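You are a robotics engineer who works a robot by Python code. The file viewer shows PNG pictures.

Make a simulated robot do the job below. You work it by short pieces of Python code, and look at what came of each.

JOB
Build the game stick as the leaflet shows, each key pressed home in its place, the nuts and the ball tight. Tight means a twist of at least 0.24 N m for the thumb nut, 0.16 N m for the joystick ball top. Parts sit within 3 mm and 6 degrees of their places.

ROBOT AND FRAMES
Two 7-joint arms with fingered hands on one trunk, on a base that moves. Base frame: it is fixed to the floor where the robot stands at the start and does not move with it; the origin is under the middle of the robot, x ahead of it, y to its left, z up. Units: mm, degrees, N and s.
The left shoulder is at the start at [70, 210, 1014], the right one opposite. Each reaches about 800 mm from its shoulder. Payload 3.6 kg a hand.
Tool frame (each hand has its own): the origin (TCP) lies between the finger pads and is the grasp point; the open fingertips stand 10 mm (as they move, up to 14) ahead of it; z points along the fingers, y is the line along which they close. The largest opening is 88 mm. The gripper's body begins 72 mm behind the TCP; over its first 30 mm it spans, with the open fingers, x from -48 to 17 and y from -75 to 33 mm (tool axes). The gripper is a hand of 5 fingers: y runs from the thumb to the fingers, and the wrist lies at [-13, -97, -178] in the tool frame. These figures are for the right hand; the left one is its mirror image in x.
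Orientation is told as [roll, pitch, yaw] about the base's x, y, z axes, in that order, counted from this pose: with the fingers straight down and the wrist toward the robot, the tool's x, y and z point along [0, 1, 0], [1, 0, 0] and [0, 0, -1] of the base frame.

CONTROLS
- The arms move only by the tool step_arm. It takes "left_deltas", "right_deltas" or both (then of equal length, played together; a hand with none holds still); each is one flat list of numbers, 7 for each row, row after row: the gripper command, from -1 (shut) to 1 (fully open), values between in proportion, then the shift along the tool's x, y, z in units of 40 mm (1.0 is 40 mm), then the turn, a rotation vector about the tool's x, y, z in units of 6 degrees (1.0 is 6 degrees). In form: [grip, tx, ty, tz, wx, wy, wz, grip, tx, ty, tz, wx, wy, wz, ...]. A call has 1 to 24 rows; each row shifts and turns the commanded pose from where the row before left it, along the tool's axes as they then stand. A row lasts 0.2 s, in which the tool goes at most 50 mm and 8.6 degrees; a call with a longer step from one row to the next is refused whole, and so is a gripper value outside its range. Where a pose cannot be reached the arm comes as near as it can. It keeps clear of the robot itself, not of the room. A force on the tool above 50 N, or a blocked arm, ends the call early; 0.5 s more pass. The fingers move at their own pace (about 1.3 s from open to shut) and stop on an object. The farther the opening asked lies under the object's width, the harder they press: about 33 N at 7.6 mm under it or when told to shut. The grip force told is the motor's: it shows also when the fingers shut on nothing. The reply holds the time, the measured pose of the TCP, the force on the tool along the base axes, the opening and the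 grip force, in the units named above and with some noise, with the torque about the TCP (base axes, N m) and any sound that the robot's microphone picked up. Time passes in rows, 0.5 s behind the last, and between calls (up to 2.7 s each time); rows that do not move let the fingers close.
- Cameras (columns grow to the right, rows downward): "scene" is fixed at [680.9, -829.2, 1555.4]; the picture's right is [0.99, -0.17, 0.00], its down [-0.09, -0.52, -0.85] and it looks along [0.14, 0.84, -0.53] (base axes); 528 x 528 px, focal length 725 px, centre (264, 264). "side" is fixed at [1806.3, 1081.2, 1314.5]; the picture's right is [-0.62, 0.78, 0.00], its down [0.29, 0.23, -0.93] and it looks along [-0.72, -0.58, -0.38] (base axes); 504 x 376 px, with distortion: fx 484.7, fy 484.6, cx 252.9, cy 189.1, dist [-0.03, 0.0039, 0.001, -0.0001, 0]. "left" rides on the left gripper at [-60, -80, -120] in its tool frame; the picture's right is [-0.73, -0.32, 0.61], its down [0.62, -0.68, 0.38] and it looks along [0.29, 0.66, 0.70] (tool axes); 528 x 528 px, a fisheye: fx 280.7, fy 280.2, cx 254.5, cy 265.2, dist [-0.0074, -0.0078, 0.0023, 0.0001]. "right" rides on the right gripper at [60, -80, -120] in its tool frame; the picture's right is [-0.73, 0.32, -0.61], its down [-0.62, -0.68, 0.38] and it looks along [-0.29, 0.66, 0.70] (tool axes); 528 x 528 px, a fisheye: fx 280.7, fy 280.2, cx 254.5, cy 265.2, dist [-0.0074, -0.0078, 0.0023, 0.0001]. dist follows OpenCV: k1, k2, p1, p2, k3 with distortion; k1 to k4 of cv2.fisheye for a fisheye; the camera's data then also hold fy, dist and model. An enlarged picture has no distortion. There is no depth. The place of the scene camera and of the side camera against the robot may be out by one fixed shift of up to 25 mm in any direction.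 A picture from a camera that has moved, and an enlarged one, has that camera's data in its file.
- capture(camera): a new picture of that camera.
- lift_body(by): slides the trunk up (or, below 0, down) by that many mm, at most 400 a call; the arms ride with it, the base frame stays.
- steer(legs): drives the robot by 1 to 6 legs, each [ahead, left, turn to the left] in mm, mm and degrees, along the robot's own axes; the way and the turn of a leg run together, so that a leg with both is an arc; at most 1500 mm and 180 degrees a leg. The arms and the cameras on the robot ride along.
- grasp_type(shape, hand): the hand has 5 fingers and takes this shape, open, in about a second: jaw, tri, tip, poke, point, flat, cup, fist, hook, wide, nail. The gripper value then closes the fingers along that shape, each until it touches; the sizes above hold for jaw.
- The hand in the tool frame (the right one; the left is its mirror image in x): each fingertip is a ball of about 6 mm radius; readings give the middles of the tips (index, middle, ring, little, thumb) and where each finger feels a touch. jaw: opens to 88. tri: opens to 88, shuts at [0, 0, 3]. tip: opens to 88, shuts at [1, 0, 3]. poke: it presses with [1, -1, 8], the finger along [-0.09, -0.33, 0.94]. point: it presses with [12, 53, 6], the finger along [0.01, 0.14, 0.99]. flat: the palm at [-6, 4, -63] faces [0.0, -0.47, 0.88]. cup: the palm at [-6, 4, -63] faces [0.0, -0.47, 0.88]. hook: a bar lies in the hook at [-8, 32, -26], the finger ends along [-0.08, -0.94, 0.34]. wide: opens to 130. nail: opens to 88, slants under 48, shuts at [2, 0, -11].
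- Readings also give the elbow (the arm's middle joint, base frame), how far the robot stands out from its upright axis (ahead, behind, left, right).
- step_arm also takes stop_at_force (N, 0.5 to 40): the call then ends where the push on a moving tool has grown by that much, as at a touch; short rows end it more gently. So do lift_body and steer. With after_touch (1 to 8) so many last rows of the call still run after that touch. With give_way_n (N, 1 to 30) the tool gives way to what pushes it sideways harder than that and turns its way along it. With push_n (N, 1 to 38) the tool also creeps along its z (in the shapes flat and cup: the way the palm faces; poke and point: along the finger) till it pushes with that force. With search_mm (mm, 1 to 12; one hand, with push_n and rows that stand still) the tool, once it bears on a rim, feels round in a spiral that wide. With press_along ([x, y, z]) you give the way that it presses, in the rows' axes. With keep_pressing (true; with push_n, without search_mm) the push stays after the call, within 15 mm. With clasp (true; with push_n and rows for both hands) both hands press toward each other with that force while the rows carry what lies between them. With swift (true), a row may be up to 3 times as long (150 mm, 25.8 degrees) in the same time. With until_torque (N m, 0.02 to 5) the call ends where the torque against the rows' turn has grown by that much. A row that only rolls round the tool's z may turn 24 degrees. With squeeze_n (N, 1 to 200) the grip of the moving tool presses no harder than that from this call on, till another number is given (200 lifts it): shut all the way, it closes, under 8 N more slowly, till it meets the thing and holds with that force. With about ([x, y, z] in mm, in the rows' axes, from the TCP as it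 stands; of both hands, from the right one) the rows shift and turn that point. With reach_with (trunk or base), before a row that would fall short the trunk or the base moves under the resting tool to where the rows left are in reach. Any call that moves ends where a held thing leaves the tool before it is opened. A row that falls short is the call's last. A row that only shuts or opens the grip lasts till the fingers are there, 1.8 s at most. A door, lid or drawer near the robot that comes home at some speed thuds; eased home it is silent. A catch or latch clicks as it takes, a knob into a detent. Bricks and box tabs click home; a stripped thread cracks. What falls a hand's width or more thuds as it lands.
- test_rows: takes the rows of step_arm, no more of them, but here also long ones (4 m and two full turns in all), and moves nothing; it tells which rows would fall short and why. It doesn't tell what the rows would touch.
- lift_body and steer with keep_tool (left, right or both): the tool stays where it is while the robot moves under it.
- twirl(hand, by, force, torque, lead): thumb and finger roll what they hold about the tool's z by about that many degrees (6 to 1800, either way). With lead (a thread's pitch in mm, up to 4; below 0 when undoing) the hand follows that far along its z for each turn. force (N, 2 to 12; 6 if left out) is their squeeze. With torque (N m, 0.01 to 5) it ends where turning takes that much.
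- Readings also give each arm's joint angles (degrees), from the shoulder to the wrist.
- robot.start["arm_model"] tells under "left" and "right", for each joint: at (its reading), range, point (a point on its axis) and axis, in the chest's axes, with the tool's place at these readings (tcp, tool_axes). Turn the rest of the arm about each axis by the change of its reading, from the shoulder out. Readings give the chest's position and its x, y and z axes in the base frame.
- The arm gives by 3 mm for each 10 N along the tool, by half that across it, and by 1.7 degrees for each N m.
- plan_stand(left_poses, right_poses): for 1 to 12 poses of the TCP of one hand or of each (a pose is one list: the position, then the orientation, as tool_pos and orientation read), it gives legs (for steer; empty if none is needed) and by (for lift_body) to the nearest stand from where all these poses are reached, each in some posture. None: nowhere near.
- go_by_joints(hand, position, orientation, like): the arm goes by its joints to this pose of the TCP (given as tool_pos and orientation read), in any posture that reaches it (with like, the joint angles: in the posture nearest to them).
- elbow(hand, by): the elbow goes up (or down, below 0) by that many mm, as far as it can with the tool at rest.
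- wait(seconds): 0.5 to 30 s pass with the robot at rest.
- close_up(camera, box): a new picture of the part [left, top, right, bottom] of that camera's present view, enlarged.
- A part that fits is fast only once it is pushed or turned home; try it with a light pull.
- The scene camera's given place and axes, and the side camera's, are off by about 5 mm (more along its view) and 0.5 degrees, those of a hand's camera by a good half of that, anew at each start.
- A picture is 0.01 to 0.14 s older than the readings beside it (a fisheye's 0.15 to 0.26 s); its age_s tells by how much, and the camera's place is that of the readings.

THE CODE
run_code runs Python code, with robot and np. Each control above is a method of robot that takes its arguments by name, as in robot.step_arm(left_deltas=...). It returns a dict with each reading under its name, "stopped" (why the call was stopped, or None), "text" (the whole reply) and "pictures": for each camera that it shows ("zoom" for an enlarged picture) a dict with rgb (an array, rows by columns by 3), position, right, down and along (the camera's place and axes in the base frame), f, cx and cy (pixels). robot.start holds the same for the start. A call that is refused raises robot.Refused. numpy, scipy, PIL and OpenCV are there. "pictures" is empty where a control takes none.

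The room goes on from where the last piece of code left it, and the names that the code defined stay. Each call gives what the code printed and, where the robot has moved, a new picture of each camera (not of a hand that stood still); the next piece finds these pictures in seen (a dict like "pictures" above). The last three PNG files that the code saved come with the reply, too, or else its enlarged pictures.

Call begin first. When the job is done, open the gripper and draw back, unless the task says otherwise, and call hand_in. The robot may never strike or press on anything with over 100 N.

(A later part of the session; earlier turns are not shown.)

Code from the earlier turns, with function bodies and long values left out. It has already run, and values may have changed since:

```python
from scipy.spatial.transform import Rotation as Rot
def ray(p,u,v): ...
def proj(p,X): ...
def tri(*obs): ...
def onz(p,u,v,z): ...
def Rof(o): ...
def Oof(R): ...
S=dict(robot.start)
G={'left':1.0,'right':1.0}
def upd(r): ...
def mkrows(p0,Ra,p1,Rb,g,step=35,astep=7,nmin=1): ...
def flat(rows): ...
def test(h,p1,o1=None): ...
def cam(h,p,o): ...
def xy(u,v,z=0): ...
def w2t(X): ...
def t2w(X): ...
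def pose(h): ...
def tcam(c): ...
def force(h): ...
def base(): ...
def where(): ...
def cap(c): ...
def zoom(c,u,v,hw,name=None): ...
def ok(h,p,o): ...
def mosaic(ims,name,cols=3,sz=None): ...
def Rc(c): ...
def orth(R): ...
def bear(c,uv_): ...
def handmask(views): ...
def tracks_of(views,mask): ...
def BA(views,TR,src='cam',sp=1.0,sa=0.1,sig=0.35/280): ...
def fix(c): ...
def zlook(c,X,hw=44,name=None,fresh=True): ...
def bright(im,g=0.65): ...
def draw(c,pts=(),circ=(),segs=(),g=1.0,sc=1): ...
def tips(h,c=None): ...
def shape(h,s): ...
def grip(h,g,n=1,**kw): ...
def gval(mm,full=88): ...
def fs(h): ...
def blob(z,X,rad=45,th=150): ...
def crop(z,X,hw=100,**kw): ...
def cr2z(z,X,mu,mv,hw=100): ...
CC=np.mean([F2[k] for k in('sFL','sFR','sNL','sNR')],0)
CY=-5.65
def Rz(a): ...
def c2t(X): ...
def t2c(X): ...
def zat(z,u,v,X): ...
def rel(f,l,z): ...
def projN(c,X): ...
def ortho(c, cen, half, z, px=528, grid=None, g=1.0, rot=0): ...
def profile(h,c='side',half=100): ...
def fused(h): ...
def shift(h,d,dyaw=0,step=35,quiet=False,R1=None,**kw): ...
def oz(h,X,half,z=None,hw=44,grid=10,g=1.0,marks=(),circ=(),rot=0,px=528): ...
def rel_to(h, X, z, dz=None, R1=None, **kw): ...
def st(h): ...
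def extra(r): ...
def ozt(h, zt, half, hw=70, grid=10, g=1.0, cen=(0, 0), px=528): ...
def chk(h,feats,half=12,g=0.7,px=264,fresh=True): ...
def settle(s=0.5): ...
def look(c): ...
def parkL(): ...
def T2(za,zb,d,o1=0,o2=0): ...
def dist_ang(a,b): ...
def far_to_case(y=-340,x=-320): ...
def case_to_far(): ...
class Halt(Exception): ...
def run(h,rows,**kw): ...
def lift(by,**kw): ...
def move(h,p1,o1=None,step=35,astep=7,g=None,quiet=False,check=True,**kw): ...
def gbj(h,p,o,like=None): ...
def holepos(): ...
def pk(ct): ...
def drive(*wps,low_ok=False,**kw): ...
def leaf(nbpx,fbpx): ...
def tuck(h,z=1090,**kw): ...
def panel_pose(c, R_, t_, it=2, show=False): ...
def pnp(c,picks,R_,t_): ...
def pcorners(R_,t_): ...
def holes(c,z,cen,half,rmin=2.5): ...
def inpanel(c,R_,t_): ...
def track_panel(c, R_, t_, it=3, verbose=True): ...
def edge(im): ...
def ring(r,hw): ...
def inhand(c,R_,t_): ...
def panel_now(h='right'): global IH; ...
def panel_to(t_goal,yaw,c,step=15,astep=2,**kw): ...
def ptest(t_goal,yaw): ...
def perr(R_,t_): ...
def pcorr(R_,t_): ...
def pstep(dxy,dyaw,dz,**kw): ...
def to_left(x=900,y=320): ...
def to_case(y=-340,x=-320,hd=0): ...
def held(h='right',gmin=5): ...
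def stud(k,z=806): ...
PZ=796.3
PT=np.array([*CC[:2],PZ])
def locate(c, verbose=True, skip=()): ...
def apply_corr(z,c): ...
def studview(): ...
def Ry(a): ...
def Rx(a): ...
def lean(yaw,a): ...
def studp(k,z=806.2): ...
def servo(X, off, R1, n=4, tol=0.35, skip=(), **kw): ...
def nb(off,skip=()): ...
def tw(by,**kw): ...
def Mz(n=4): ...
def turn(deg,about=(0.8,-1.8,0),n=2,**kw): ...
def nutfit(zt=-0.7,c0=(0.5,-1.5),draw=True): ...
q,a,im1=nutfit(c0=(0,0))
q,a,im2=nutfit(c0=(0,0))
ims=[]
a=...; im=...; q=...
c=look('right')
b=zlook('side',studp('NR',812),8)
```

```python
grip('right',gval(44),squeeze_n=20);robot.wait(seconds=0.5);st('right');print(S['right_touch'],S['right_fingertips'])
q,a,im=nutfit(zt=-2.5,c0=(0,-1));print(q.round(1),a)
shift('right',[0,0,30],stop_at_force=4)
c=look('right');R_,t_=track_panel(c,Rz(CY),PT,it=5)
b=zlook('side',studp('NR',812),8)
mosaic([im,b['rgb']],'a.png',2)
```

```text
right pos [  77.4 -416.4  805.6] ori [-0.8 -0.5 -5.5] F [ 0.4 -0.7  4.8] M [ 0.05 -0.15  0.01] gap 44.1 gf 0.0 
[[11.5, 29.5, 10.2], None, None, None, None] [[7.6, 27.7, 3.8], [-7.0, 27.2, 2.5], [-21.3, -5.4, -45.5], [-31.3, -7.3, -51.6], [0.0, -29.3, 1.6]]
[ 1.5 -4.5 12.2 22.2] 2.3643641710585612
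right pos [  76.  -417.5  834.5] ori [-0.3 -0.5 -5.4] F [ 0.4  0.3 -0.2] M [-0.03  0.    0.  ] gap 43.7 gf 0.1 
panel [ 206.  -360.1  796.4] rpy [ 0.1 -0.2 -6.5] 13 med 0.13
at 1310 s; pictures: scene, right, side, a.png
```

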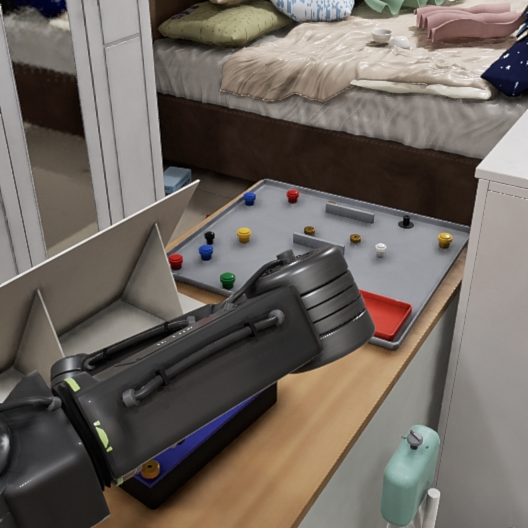

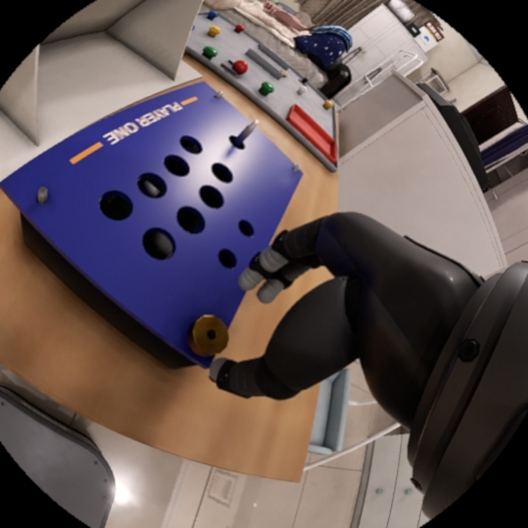

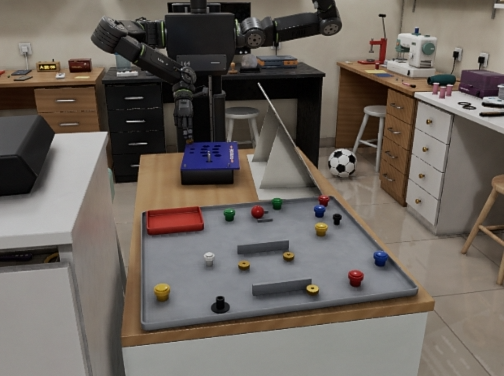

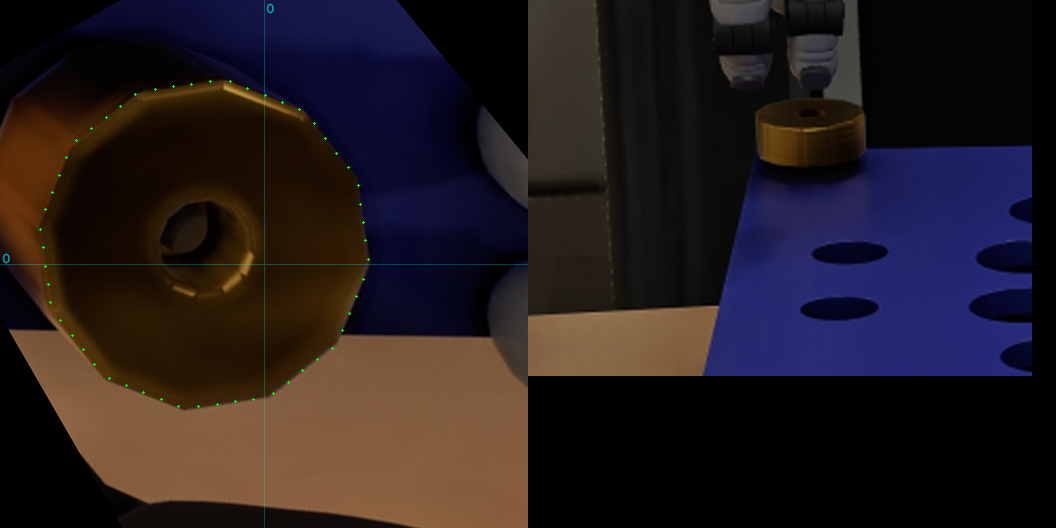

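```python
def repanel():
    global CC,CY,PT
    c=look('right');R_,t_=track_panel(c,Rz(CY),PT,it=5,verbose=False)
    # planar fit through the seen points
    e=Rot.from_matrix(R_).as_euler('xyz',degrees=True)
    o=c['position'];t2=o+(t_-o)*(PZ-o[2])/(t_[2]-o[2])
    print('panel moved',(t2[:2]-PT[:2]).round(1),'yaw',round(e[2]-CY,2),'tilt',e[:2].round(1),'z',t_[2].round(1))
    CY=e[2];PT=np.array([t2[0],t2[1],PZ]);CC=np.array([t2[0],t2[1]]+([CC[2]] if len(CC)>2 else []))
print(CC,PT)
repanel();print(CC,CY,studp('NR'))
c=locate(look('right'))
shape('right','tip');grip('right',gval(38),squeeze_n=6)
move('right',studp('NR',815),[0,0,32])
c=servo(studp('NR',807.9)+[0.1,0.3,0],np.array([0.3,-1.0,0]),[0,0,32],tol=0.6,n=3,stop_at_force=3)
q,a,im1=nutfit();print(q.round(2),a)
t0=S['t'];r=tw(200,lead=1,force=6,torque=0.32);print(S['t']-t0)
q,a,im2=nutfit(c0=(0,-1));print(q.round(2),a)
mosaic([im1,im2],'a.png',2)
```

```text
[ 208.19 -362.59    0.  ] [ 208.19 -362.59  796.3 ]
panel moved [-2.2  2.5] yaw -0.86 tilt [ 0.2 -0.2] z 796.2
[ 206.01 -360.04    0.  ] -6.506185019551456 [  73.12 -414.23  806.2 ]
locate [ 0.28  0.05  0.46 -0.19  0.13  0.07] 10 med 0.1
tip [[2.2, 48.1, 2.0], [-8.8, -1.9, -35.6], [-21.3, -5.4, -45.5], [-31.3, -7.3, -51.6], [-0.3, -48.7, 1.8]] 87.6
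right pos [  73.1 -415.   815.8] ori [ 0.2  0.4 31.6] F [ 0.1  1.4 -1.2] M [-0.01  0.02 -0.05] gap 38.5 gf 0.0 
err [ 1.25  0.81 -6.78] ori [ 0.3  0.5 31.5]
err [-0.15 -1.26  0.22] ori [-0.2 -0.1 32.2]
err [-0.81  0.7  -0.31] ori [-0.2 -0.1 32.2]
end [0.58 0.06 0.1 ]
[ 0.34 -0.22 11.9  -0.46] 2.611171233514149
['fingers rolled: 200.0', 'strokes: 7'] None
right pos [  74.3 -414.5  805.7] ori [-0.1 -0.1 30.6] F [ 0.9 -1.   3.5] M [ 0.04 -0.03  0.03] gap 23.1 gf 0.0 
54.0
[ 0.48  0.88 12.24 -3.39] 4.044774793537911
at 1373 s; pictures: scene, right, side, a.png
```

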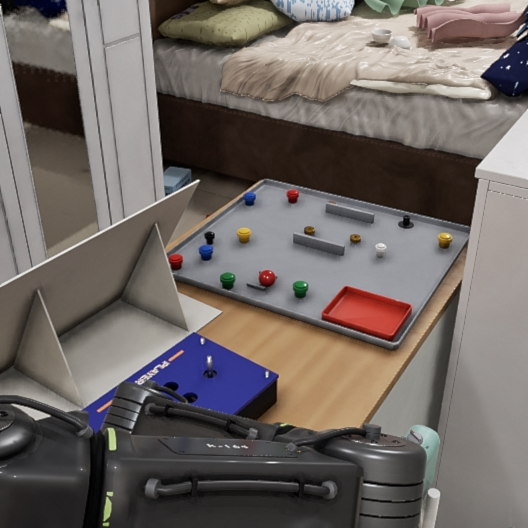

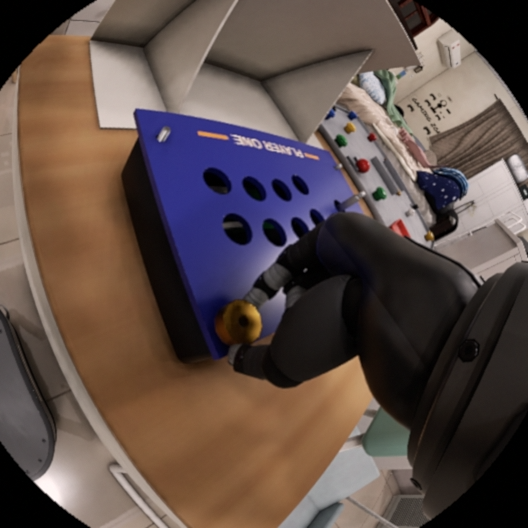

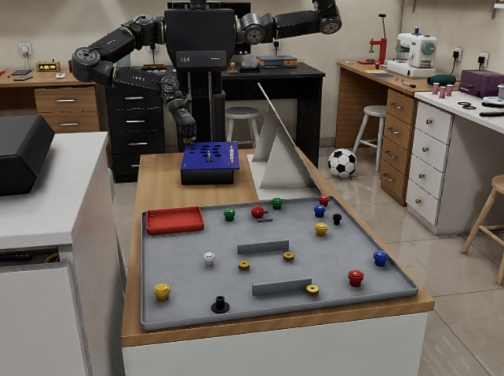

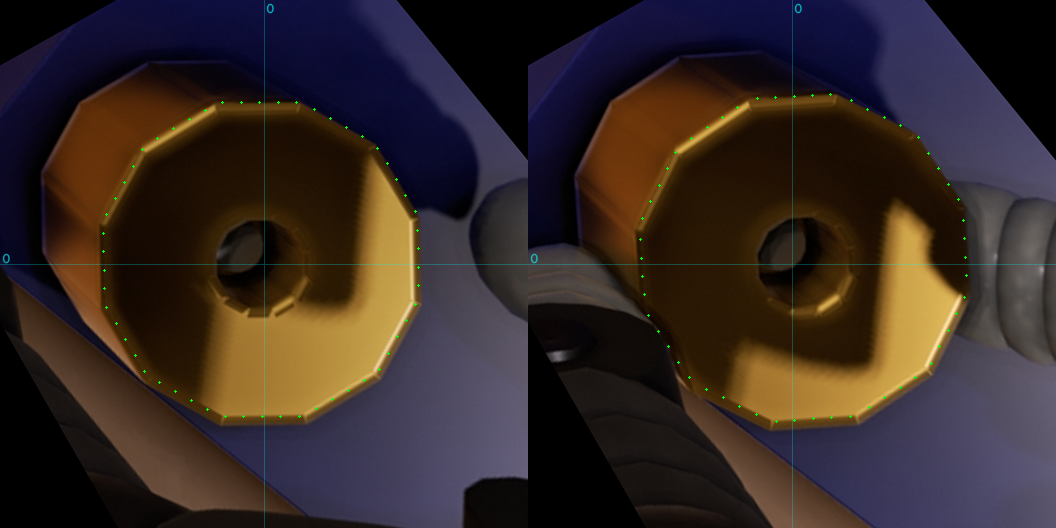

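```python
grip('right',gval(42));shift('right',[0,0,30],quiet=True,stop_at_force=6)
repanel();print(S['right_joint angles'])
def centre_nut(k,tx,ty,z,yaw,n=4,tol=0.45):
    # nut axis to tool (tx,ty), TCP to height z, by the picture of the nut itself
    for i in range(n):
        c=locate(look('right'),verbose=False);zt=c['tool'][0][2]-808.6
        q,a,im=nutfit(zt=zt,c0=(tx,ty));p,R=c['tool']
        d=R@np.array([q[0]-tx,q[1]-ty,0]);d[2]=z-p[2]
        if np.hypot(*d[:2])<tol and abs(d[2])<0.8: break
        if i<n-1: shift('right',d,R1=Rof([0,0,yaw])@R.T@pose('right')[1],quiet=True,stop_at_force=4)
    print('centred',q.round(1),'z',p[2].round(1),'ang',round(a,1),'corr' in c);return q,a,zt,im
def trial(F,zt,c0,n=10,step=3,target=0.32,lat=5.5):
    grip('right',-1,squeeze_n=F);m=Mz(2);q,a,im=nutfit(zt=zt,c0=c0);g0=S['right_finger_gap'];log=[]
    def pr(i): print(i,'yaw %.1f'%Oof(pose('right')[1])[2],'Mz %.2f'%m[2],'Ftool',(pose('right')[1].T@m[3:]).round(1),'nut',q[:2].round(1),'ang %.1f'%a,'gap',S['right_finger_gap'],S['right_gripper_force'],'tips',[S['right_fingertips'][j][:2] for j in(0,1,4)])
    pr('g');print(S['right_touch'])
    for i in range(n):
        try: r=turn(step,about=(q[0],q[1],0),n=2)
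        except robot.Refused as e: print(e);break
        m=Mz(2);q,a,im=nutfit(zt=zt,c0=q[:2]);pr(i);log.append((m[2],a))
        if m[2]>target or r['stopped'] or np.hypot(m[3],m[4])>lat or g0-S['right_finger_gap']>2.5: break
    return log,im
shape('right','tri');grip('right',gval(40))
move('right',studp('NR',815),[0,0,35],quiet=True)
servo(studp('NR',808),np.array([-1,1.0,0]),[0,0,35],tol=0.8,n=2,stop_at_force=3)
q,a,zt,im0=centre_nut('NR',-1.0,1.0,807.7,35)
log,im=trial(18,zt,q[:2])
grip('right',gval(40))
mosaic([im0,im],'a.png',2)
```

```text
panel moved [-1.1  0.8] yaw 0.07 tilt [ 0.6 -0.2] z 795.2
[71.1, 46.9, -103.9, 131.8, 25.9, -62.2, 70.3]
tri [[7.1, 48.0, 2.1], [-8.2, 46.9, 3.2], [-21.9, -5.9, -47.0], [-30.6, -6.5, -52.5], [-0.5, -48.5, 1.4]] 79.1
err [-0.39 -0.38 -6.14] ori [-0.2  0.  34.7]
err [-0.46 -1.64 -0.07] ori [-0.1  0.1 35.2]
end [ 0.24  0.44 -0.72]
centred [-1.2  1.2 11.9  0.3] z 807.4 ang 4.4 True
g yaw 34.7 Mz -0.01 Ftool [0.1 0.7 0.2] nut [-1.3  1.1] ang 4.4 gap 17.3 12.5 tips [[6.5, 13.6], [-8.2, 14.8], [-0.1, -14.5]]
[[5.8, 10.9, 2.7], [-6.3, 10.9, 2.8], None, None, [0.7, -11.0, 2.6]]
0 yaw 31.8 Mz 0.01 Ftool [-0.   0.7 -0.1] nut [-1.2  0.9] ang 4.3 gap 15.6 12.4 tips [[8.0, 13.7], [-8.2, 15.0], [-1.2, -15.2]]
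1 yaw 29.2 Mz 0.08 Ftool [ 1.6 -0.4 -0.2] nut [-0.9  0.8] ang 5.0 gap 15.4 18.0 tips [[7.7, 14.6], [-7.0, 14.8], [-0.6, -15.9]]
2 yaw 26.0 Mz 0.15 Ftool [ 1.2 -0.9 -0.1] nut [-1.4  0.6] ang 4.4 gap 15.0 17.8 tips [[8.0, 12.1], [-7.0, 14.8], [-0.4, -14.9]]
3 yaw 23.2 Mz 0.19 Ftool [0.2 2.3 0.3] nut [-1.6  1.1] ang 5.1 gap 14.4 18.0 tips [[7.3, 12.7], [-7.0, 14.8], [11.7, -7.3]]
at 1398 s; pictures: scene, right, side, a.png
```

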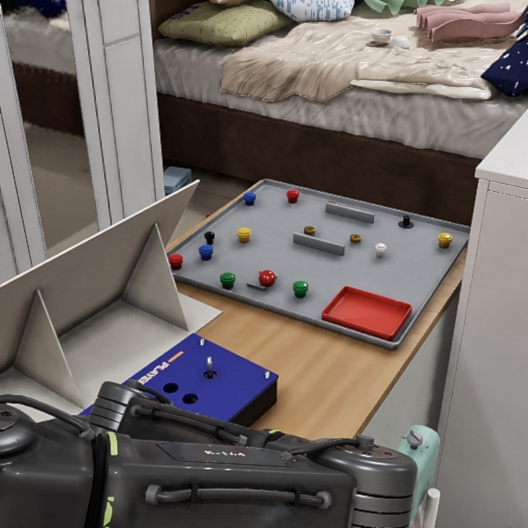

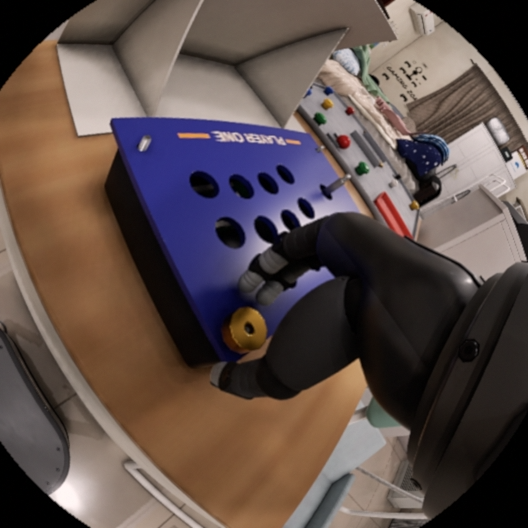

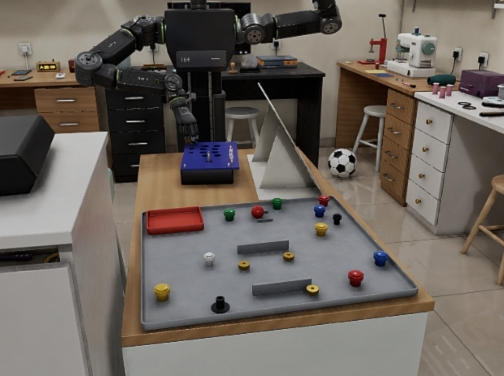

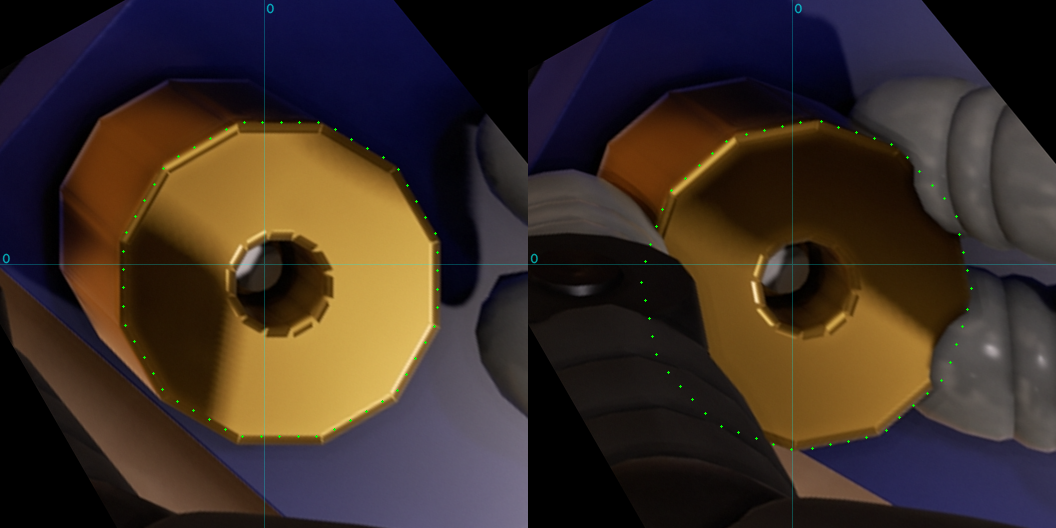

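```python
def trial(F,zt,c0,n=10,step=3,target=0.32,lat=6):
    grip('right',-1,squeeze_n=F);upd(robot.wait(seconds=1.5));m=Mz(1);q,a,im=nutfit(zt=zt,c0=c0);g0=S['right_finger_gap'];log=[];ims=[im]
    def pr(i): print(i,'yaw %.1f'%Oof(pose('right')[1])[2],'Mz %.2f'%m[2],'Ftool',(pose('right')[1].T@m[3:]).round(1),'nut',q[:2].round(1),'ang %.1f'%a,'gap',S['right_finger_gap'],S['right_gripper_force'],'tips',[S['right_fingertips'][j][:2] for j in(0,1,4)])
    pr('g');print(S['right_touch'])
    for i in range(n):
        r=turn(step,about=(q[0],q[1],0),n=2)
        m=Mz(2);q,a,im=nutfit(zt=zt,c0=q[:2]);pr(i);log.append((m[2],a));ims.append(im)
        if m[2]>target or r['stopped'] or np.hypot(m[3],m[4])>lat or g0-S['right_finger_gap']>3.5: break
    return log,ims
shift('right',[0,0,0],R1=Rof([0,0,38]),quiet=True)
q,a,zt,im0=centre_nut('NR',-0.5,1.0,807.7,38)
log,ims=trial(20,zt,q[:2],n=12,step=4)
grip('right',gval(40))
mosaic([im0]+ims[-3:],'a.png',2)
```

```text
centred [-0.7  0.5 11.9  3. ] z 806.8 ang 5.0 True
g yaw 38.0 Mz 0.01 Ftool [ 0.6  0.9 -0.3] nut [-0.8  0.2] ang 5.0 gap 14.1 14.0 tips [[6.7, 12.5], [-7.9, 13.3], [-0.5, -16.0]]
[[6.5, 9.6, 4.4], [-6.1, 9.6, 2.7], None, None, [-0.8, -13.6, 3.5]]
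0 yaw 34.2 Mz -0.02 Ftool [ 0.9 -0.1 -0.2] nut [-1.5  0.2] ang 4.6 gap 13.4 13.5 tips [[6.2, 10.0], [-7.4, 10.7], [-1.0, -15.7]]
1 yaw 30.4 Mz 0.08 Ftool [ 3.8 -0.2  0. ] nut [-1.8 -0.2] ang 4.6 gap 11.7 19.9 tips [[6.0, 10.8], [-6.8, 11.8], [-1.3, -14.2]]
2 yaw 26.4 Mz 0.13 Ftool [ 3.4 -1.   0.2] nut [-1.4 -0.2] ang 4.7 gap 10.9 20.2 tips [[8.4, 11.2], [-6.8, 11.8], [-1.0, -15.0]]
3 yaw 22.2 Mz 0.13 Ftool [-1.7 -0.6 -0.2] nut [1.  0.3] ang 4.0 gap 9.5 19.8 tips [[4.7, 10.6], [-5.8, 7.6], [0.9, -13.4]]
at 1419 s; pictures: scene, right, side, a.png
```

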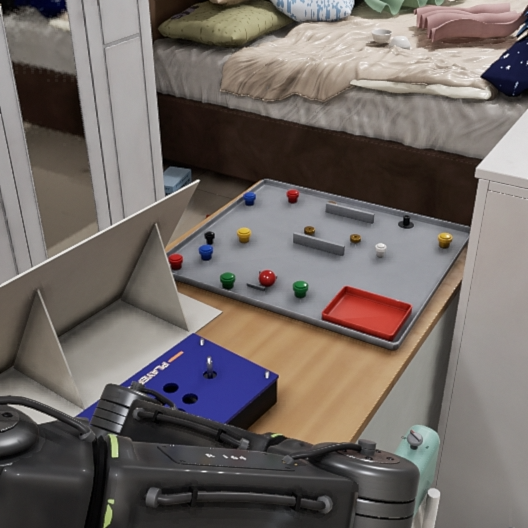

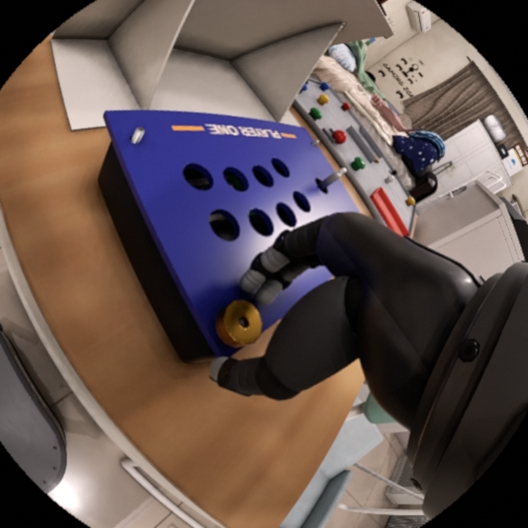

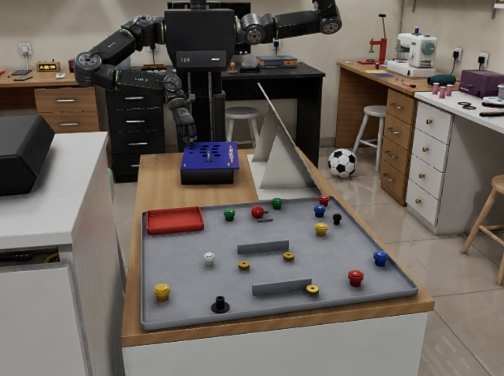

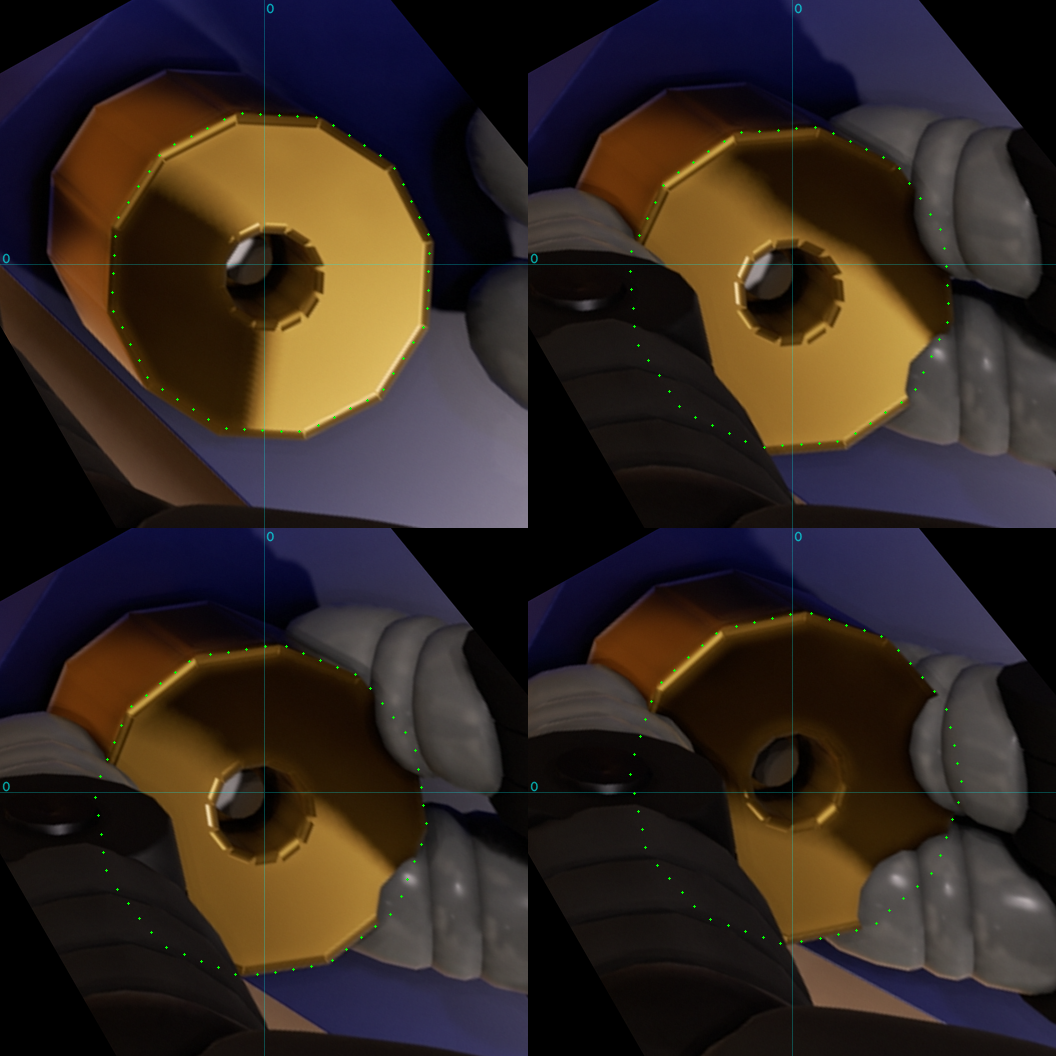

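```python
def smooth(F,zt,c0,deg=30,rate=3,tq=0.3,w=0.6):
    grip('right',-1,squeeze_n=F);grip('right',-1,n=3);m=Mz(1);q,a,im0=nutfit(zt=zt,c0=c0)
    def pr(i): print(i,'yaw %.1f'%Oof(pose('right')[1])[2],'Mz %.2f'%m[2],'Ftool',(pose('right')[1].T@m[3:]).round(1),'nut',q[:2].round(1),'ang %.1f'%a,'gap',S['right_finger_gap'],S['right_gripper_force'],'tips',[S['right_fingertips'][j] for j in(0,1,4)])
    pr('g')
    r=turn(deg,about=(q[0],q[1],0),n=int(round(deg/rate)),until_torque=tq);m1=S['right_moment'][2];m=Mz(1);q,a,im=nutfit(zt=zt,c0=q[:2]);pr('t %.2f'%m1)
    return r,[im0,im]
shift('right',[0,0,2],R1=Rof([0,0,38]),quiet=True)
q,a,zt,im0=centre_nut('NR',-0.8,1.0,809.2,38)
r,ims=smooth(20,zt,q[:2],deg=24)
grip('right',gval(40))
mosaic([im0]+ims,'a.png',2)
```

```text
centred [-0.6  1.2 12.   3.9] z 809.5 ang 4.3 True
g yaw 38.1 Mz -0.05 Ftool [0.6 0.4 0.2] nut [-0.9  1.1] ang 4.0 gap 16.9 14.7 tips [[7.3, 13.8, 3.1], [-6.5, 14.3, 3.0], [-0.5, -16.0, 2.5]]
t 0.13 yaw 14.0 Mz 0.14 Ftool [-2.3 -1.3  0.5] nut [0.3 0.2] ang 3.2 gap 13.5 20.0 tips [[8.7, 12.9, 2.6], [-7.8, 10.8, 3.7], [-0.6, -16.4, 2.3]]
at 1432 s; pictures: scene, right, side, a.png
```

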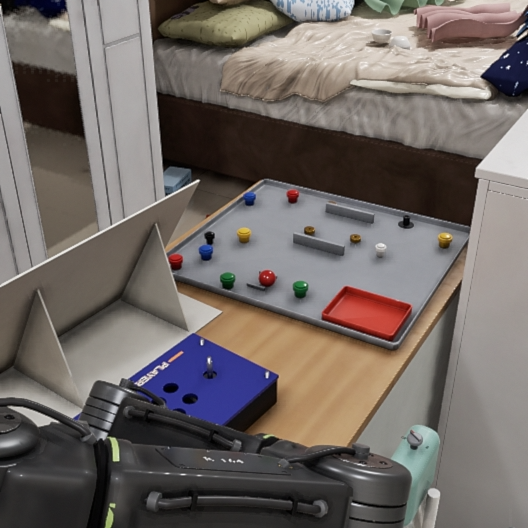

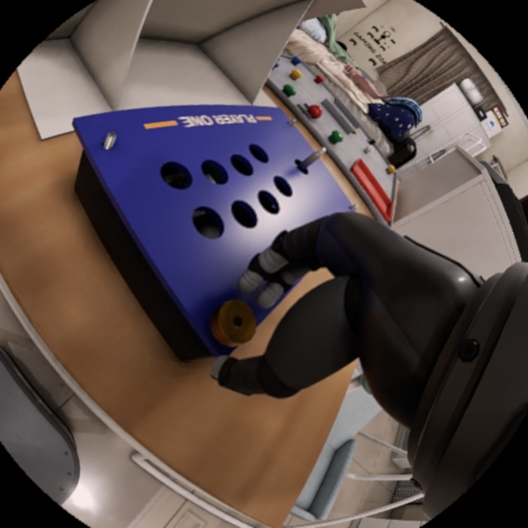

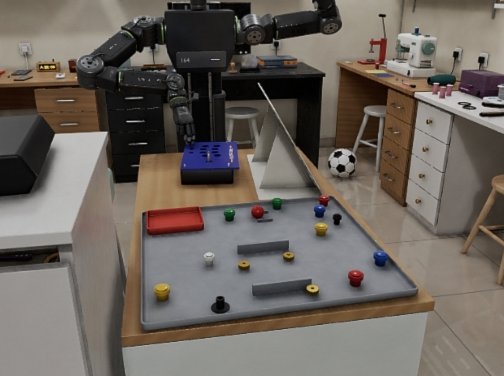

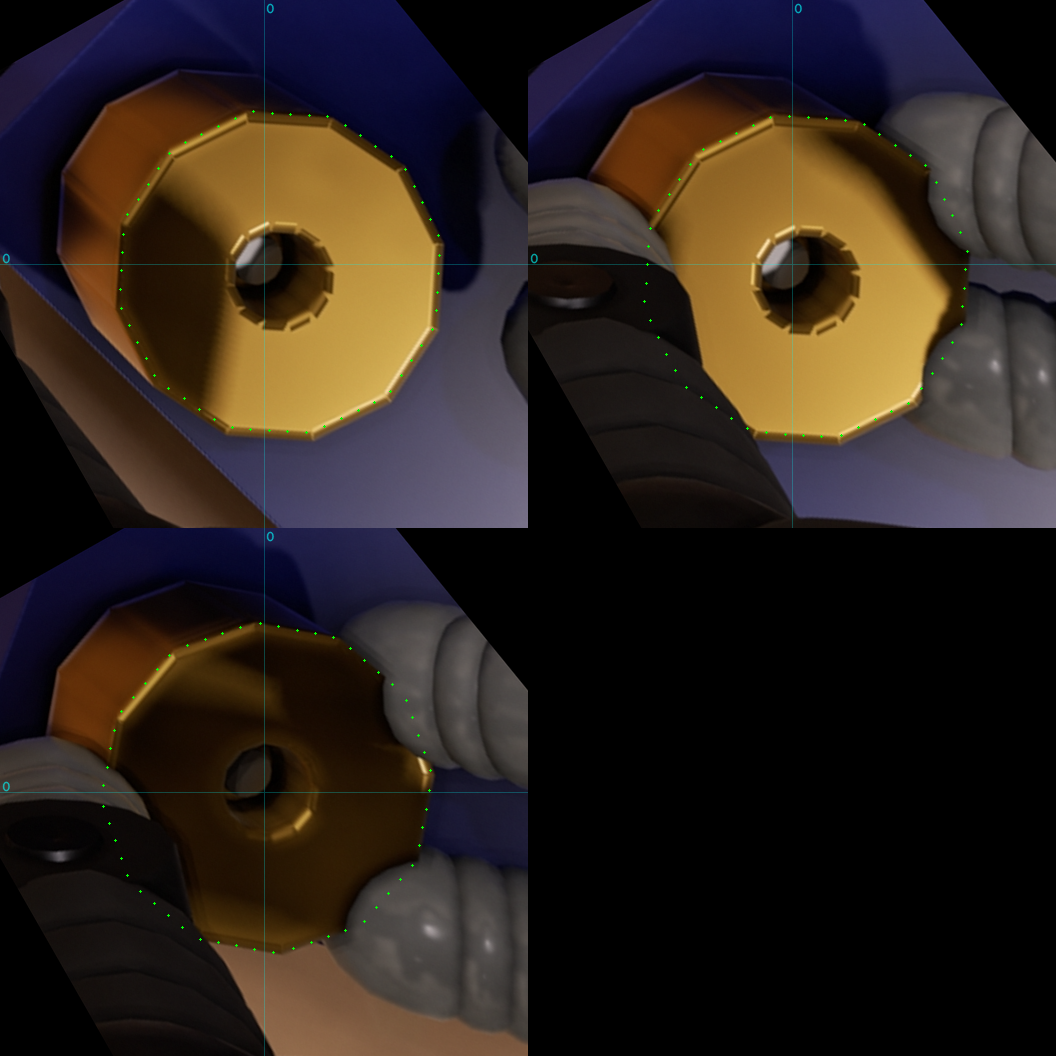

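```python
shift('right',[0,0,30],quiet=True)
shape('right','tip');grip('right',gval(38),squeeze_n=12)
move('right',studp('NR',815),[0,0,40],quiet=True)
servo(studp('NR',809),np.array([0,-1.0,0]),[0,0,40],tol=0.8,n=2,stop_at_force=3)
shift('right',[0,0,0],R1=Rof([0,0,66]),quiet=True)
def centre_nut(k,tx,ty,z,yaw,n=4,tol=0.45):
    # nut axis to tool (tx,ty), TCP to height z, by the picture of the nut itself
    for i in range(n):
        c0=look('right');c=locate(c0,verbose=False);zt=c['tool'][0][2]-808.6
        q,a,im=nutfit(zt=zt,c0=(tx,ty));p,R=c['tool']
        d=R@np.array([q[0]-tx,q[1]-ty,0]);d[2]=z-p[2]
        if np.hypot(*d[:2])<tol and abs(d[2])<0.8: break
        if i<n-1: shift('right',d,R1=Rof([0,0,yaw])@R.T@pose('right')[1],quiet=True,stop_at_force=4)
    print('centred',q.round(1),'z',p[2].round(1),'ang',round(a,1),'corr' in c);return q,a,zt,im
q,a,zt,im0=centre_nut('NR',0.0,-1.0,808.8,66)
def trial(F,zt,c0,n=10,step=3,target=0.32,lat=6,dg=9):
    grip('right',-1,squeeze_n=F);grip('right',-1,n=3);m=Mz(1);q,a,im=nutfit(zt=zt,c0=c0);g0=S['right_finger_gap'];log=[];ims=[im]
    def pr(i): print(i,'yaw %.1f'%Oof(pose('right')[1])[2],'Mz %.2f'%m[2],'Ftool',(pose('right')[1].T@m[3:]).round(1),'nut',q[:2].round(1),'ang %.1f'%a,'gap',S['right_finger_gap'],S['right_gripper_force'],'touch',[t for t in S['right_touch'] if t])
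    pr('g')
    for i in range(n):
        r=turn(step,about=(q[0],q[1],0),n=2)
        m=Mz(2);q,a,im=nutfit(zt=zt,c0=q[:2]);pr(i);log.append((m[2],a));ims.append(im)
        if m[2]>target or r['stopped'] or np.hypot(m[3],m[4])>lat or g0-S['right_finger_gap']>dg: break
    return log,ims
log,ims=trial(12,zt,q[:2],n=10,step=6)
grip('right',gval(40))
mosaic([ims[0],ims[len(ims)//2]]+ims[-2:],'a.png',2)
```

```text
tip [[-0.3, 48.6, 2.0], [-7.2, -2.6, -35.6], [-21.1, -4.3, -47.1], [-31.0, -7.1, -52.0], [-0.2, -50.4, 0.7]] 80.6
err [ 0.95 -1.71 -5.26] ori [ 0.2 -0.4 39.6]
err [ 0.27  0.51 -0.01] ori [-0.2  0.2 40. ]
centred [-0.2 -0.8 12.2  1.4] z 808.5 ang 4.7 False
g yaw 66.1 Mz -0.02 Ftool [-0.9 -1.1 -0.4] nut [-0.7 -1. ] ang 4.5 gap 18.5 12.3 touch [[-0.2, 10.9, 2.4], [0.1, -14.2, 2.4]]
0 yaw 60.3 Mz 0.04 Ftool [ 1.  -0.5 -0.1] nut [-0.7 -1.1] ang 4.8 gap 18.5 11.8 touch [[-0.7, 10.8, 3.7], [-1.2, -14.3, 1.8]]
1 yaw 54.2 Mz 0.10 Ftool [ 0.9 -1.  -0.1] nut [-0.8 -1.3] ang 4.2 gap 17.3 12.4 touch [[0.4, 10.8, 3.4], [-1.1, -14.3, 1.8]]
2 yaw 48.1 Mz 0.10 Ftool [-5.2 -1.7  0.1] nut [ 1.7 -0.8] ang 3.8 gap 16.7 12.4 touch [[0.8, 10.3, 2.9], [-0.7, -13.6, 2.2]]
3 yaw 42.1 Mz 0.14 Ftool [-6.4 -1.7 -0.2] nut [ 2. -1.] ang 3.7 gap 16.1 12.3 touch [[1.4, 11.2, 2.9], [0.0, -13.1, 2.7]]
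at 1457 s; pictures: scene, right, side, a.png
```

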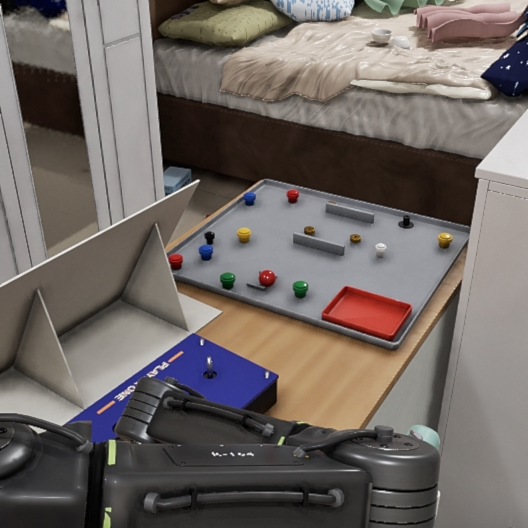

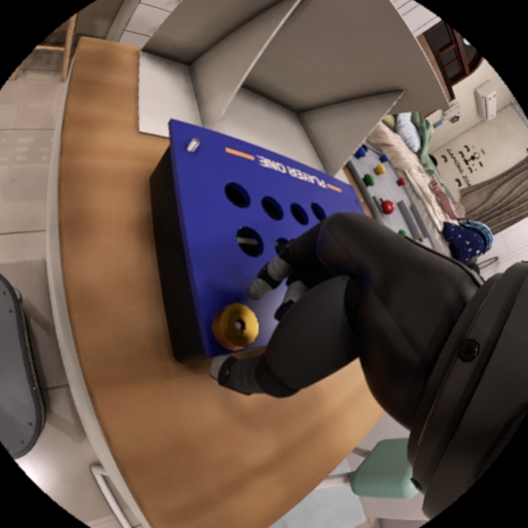

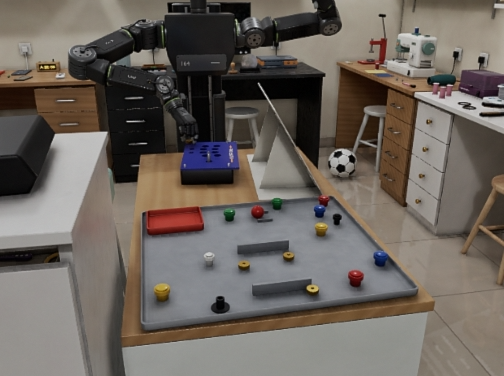

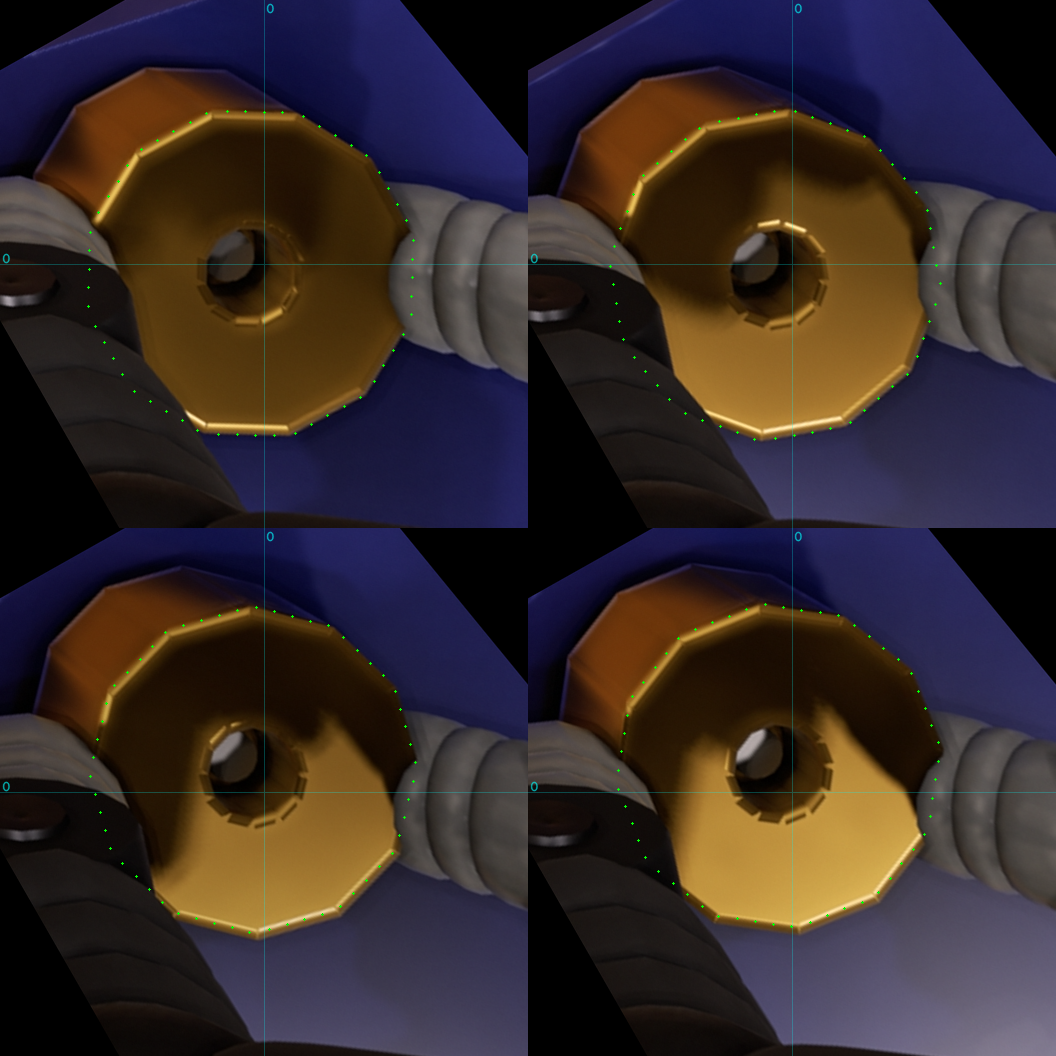

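```python
repanel()
shift('right',[0,0,1],R1=Rof([0,0,40]),quiet=True)
q,a,zt,im0=centre_nut('NR',-0.3,-1.0,808.8,40)
def smooth(F,zt,c0,deg=30,rate=3,tq=0.3,pre=3):
    grip('right',-1,squeeze_n=F);grip('right',-1,n=pre);m=Mz(1);q,a,im0=nutfit(zt=zt,c0=c0)
    def pr(i): print(i,'yaw %.1f'%Oof(pose('right')[1])[2],'Mz %.2f'%m[2],'Ftool',(pose('right')[1].T@m[3:]).round(1),'nut',q[:2].round(1),'ang %.1f'%a,'gap',S['right_finger_gap'],S['right_gripper_force'])
    pr('g')
    r=upd(robot.step_arm(right_deltas=[G['right'],0,0,0,0,0,rate/6]*int(round(deg/rate)),until_torque=tq));print(r['stopped'],[l for l in r['text'].split('\n') if 'sound' in l or 'heard' in l])
    m1=S['right_moment'][2];m=Mz(1);q,a,im=nutfit(zt=zt,c0=q[:2]);pr('t %.2f'%m1)
    return r,[im0,im]
r,ims=smooth(25,zt,q[:2],deg=24,rate=12,tq=0.3)
grip('right',gval(40));q,a,im=nutfit(zt=zt);print(q.round(1),a)
mosaic([im0]+ims+[im],'a.png',2)
```

```text
panel moved [-1. -2.] yaw 0.44 tilt [ 0.5 -0.3] z 795.9
centred [ 0.2 -1.  11.9 36.4] z 808.7 ang 3.6 True
g yaw 40.0 Mz -0.04 Ftool [-0.7  0.8  0.1] nut [ 0.3 -1.1] ang 4.1 gap 15.5 25.6
None []
t 0.11 yaw 16.2 Mz 0.16 Ftool [ 2.   0.5 -0.2] nut [-2.1 -1.7] ang 3.3 gap 14.1 25.3
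[-1.3 -1.8 12.1 12.5] 3.356631002811575
at 1470 s; pictures: scene, right, side, a.png
```

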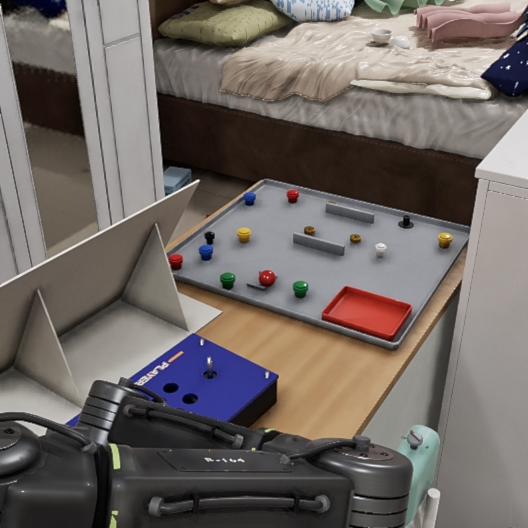

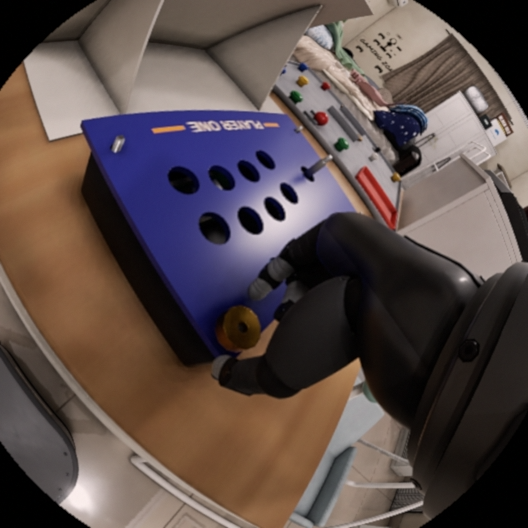

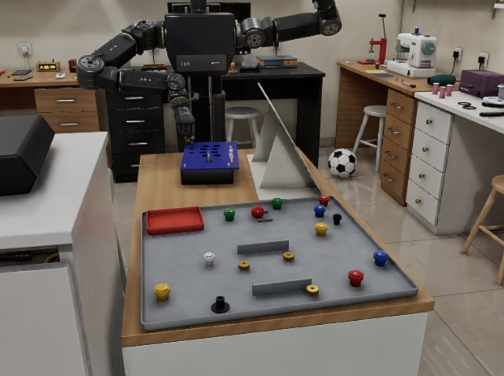

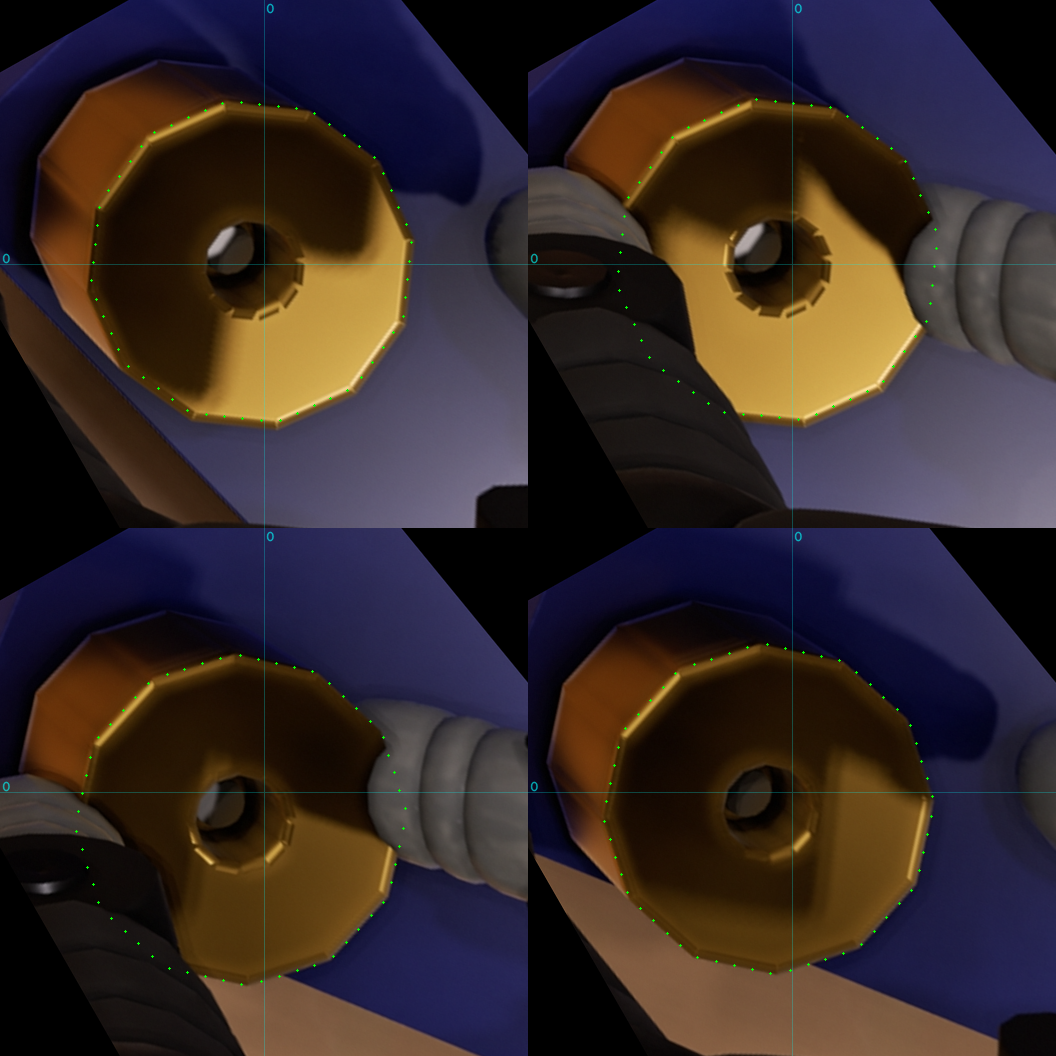

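```python
def wind(F,zt,c0,first=18,n=8,step=6,target=0.32,lat=8,piv=4.0,dg=8):
    m0=Mz(2)
    grip('right',-1,squeeze_n=F);grip('right',-1,n=3);m=Mz(1)-m0;q,a,im=nutfit(zt=zt,c0=c0);g0=S['right_finger_gap'];ims=[im];log=[]
    def pr(i): print(i,'yaw %.1f'%Oof(pose('right')[1])[2],'Mz %.2f'%m[2],'Ftool',(pose('right')[1].T@m[3:]).round(1),'nut',q[:2].round(1),'ang %.1f'%a,'gap',S['right_finger_gap'],S['right_gripper_force'],'touch',[t for t in S['right_touch'] if t])
    pr('g');a0=a;moved=0
    for i in range(n):
        deg=first if i==0 else step;f=pose('right')[1].T@m[3:];t=np.clip(f[:2]/5,-1.2,1.2)
        nn=max(2,int(np.ceil(deg/6)));ab=[q[0],q[1]+(piv if moved<2.5 else 0),0]
        r=upd(robot.step_arm(right_deltas=[-1,t[0]/40/nn,t[1]/40/nn,0,0,0,deg/6/nn]*nn,about=[float(x) for x in ab]))
        ex=[l for l in r['text'].split('\n') if 'sound' in l or 'heard' in l or 'crack' in l]
        if ex or r['stopped']: print(ex,r['stopped'])
        m=Mz(2)-m0;q,a1,im=nutfit(zt=zt,c0=q[:2]);moved=(a-a1+8)%30-8;a=a1;pr(i);log.append((m[2],moved));ims.append(im)
        if m[2]>target or r['stopped'] or ex or np.hypot(m[3],m[4])>lat or g0-S['right_finger_gap']>dg: break
    print('turned',round(sum(l[1] for l in log),1),'peak',round(max(l[0] for l in log),2))
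    return log,ims
shift('right',[0,0,0],R1=Rof([0,0,40]),quiet=True)
q,a,zt,im0=centre_nut('NR',-0.3,-1.0,808.8,40)
log,ims=wind(24,zt,q[:2])
grip('right',gval(40))
mosaic([ims[1],ims[len(ims)//2]]+ims[-2:],'a.png',2)
```

```text
centred [-0.1 -1.2 11.9  6. ] z 808.4 ang 3.7 True
g yaw 39.6 Mz -0.06 Ftool [-1.  -0.2  0.3] nut [ 0.2 -1.2] ang 3.4 gap 15.8 24.2 touch [[-0.6, 11.2, 2.5], [0.0, -13.4, 2.0]]
0 yaw 21.9 Mz 0.12 Ftool [0.6 2.6 0.1] nut [-1.4 -1.4] ang 3.7 gap 14.8 24.2 touch [[1.1, 11.3, 2.5], [-2.2, -12.8, 1.7]]
1 yaw 16.4 Mz 0.31 Ftool [-2.4  0.8 -0.8] nut [-2.  -1.5] ang 3.0 gap 14.6 24.3 touch [[-0.2, 9.8, 2.4], [-2.0, -13.5, 1.5]]
2 yaw 9.8 Mz 0.05 Ftool [-2.2 -5.  -1.4] nut [-2.  -0.2] ang 20.2 gap 0.0 11.6 touch [[2.9, 7.3, 1.3], [5.9, -13.4, 2.2]]
turned 13.3 peak 0.31
at 1487 s; pictures: scene, right, side, a.png
```

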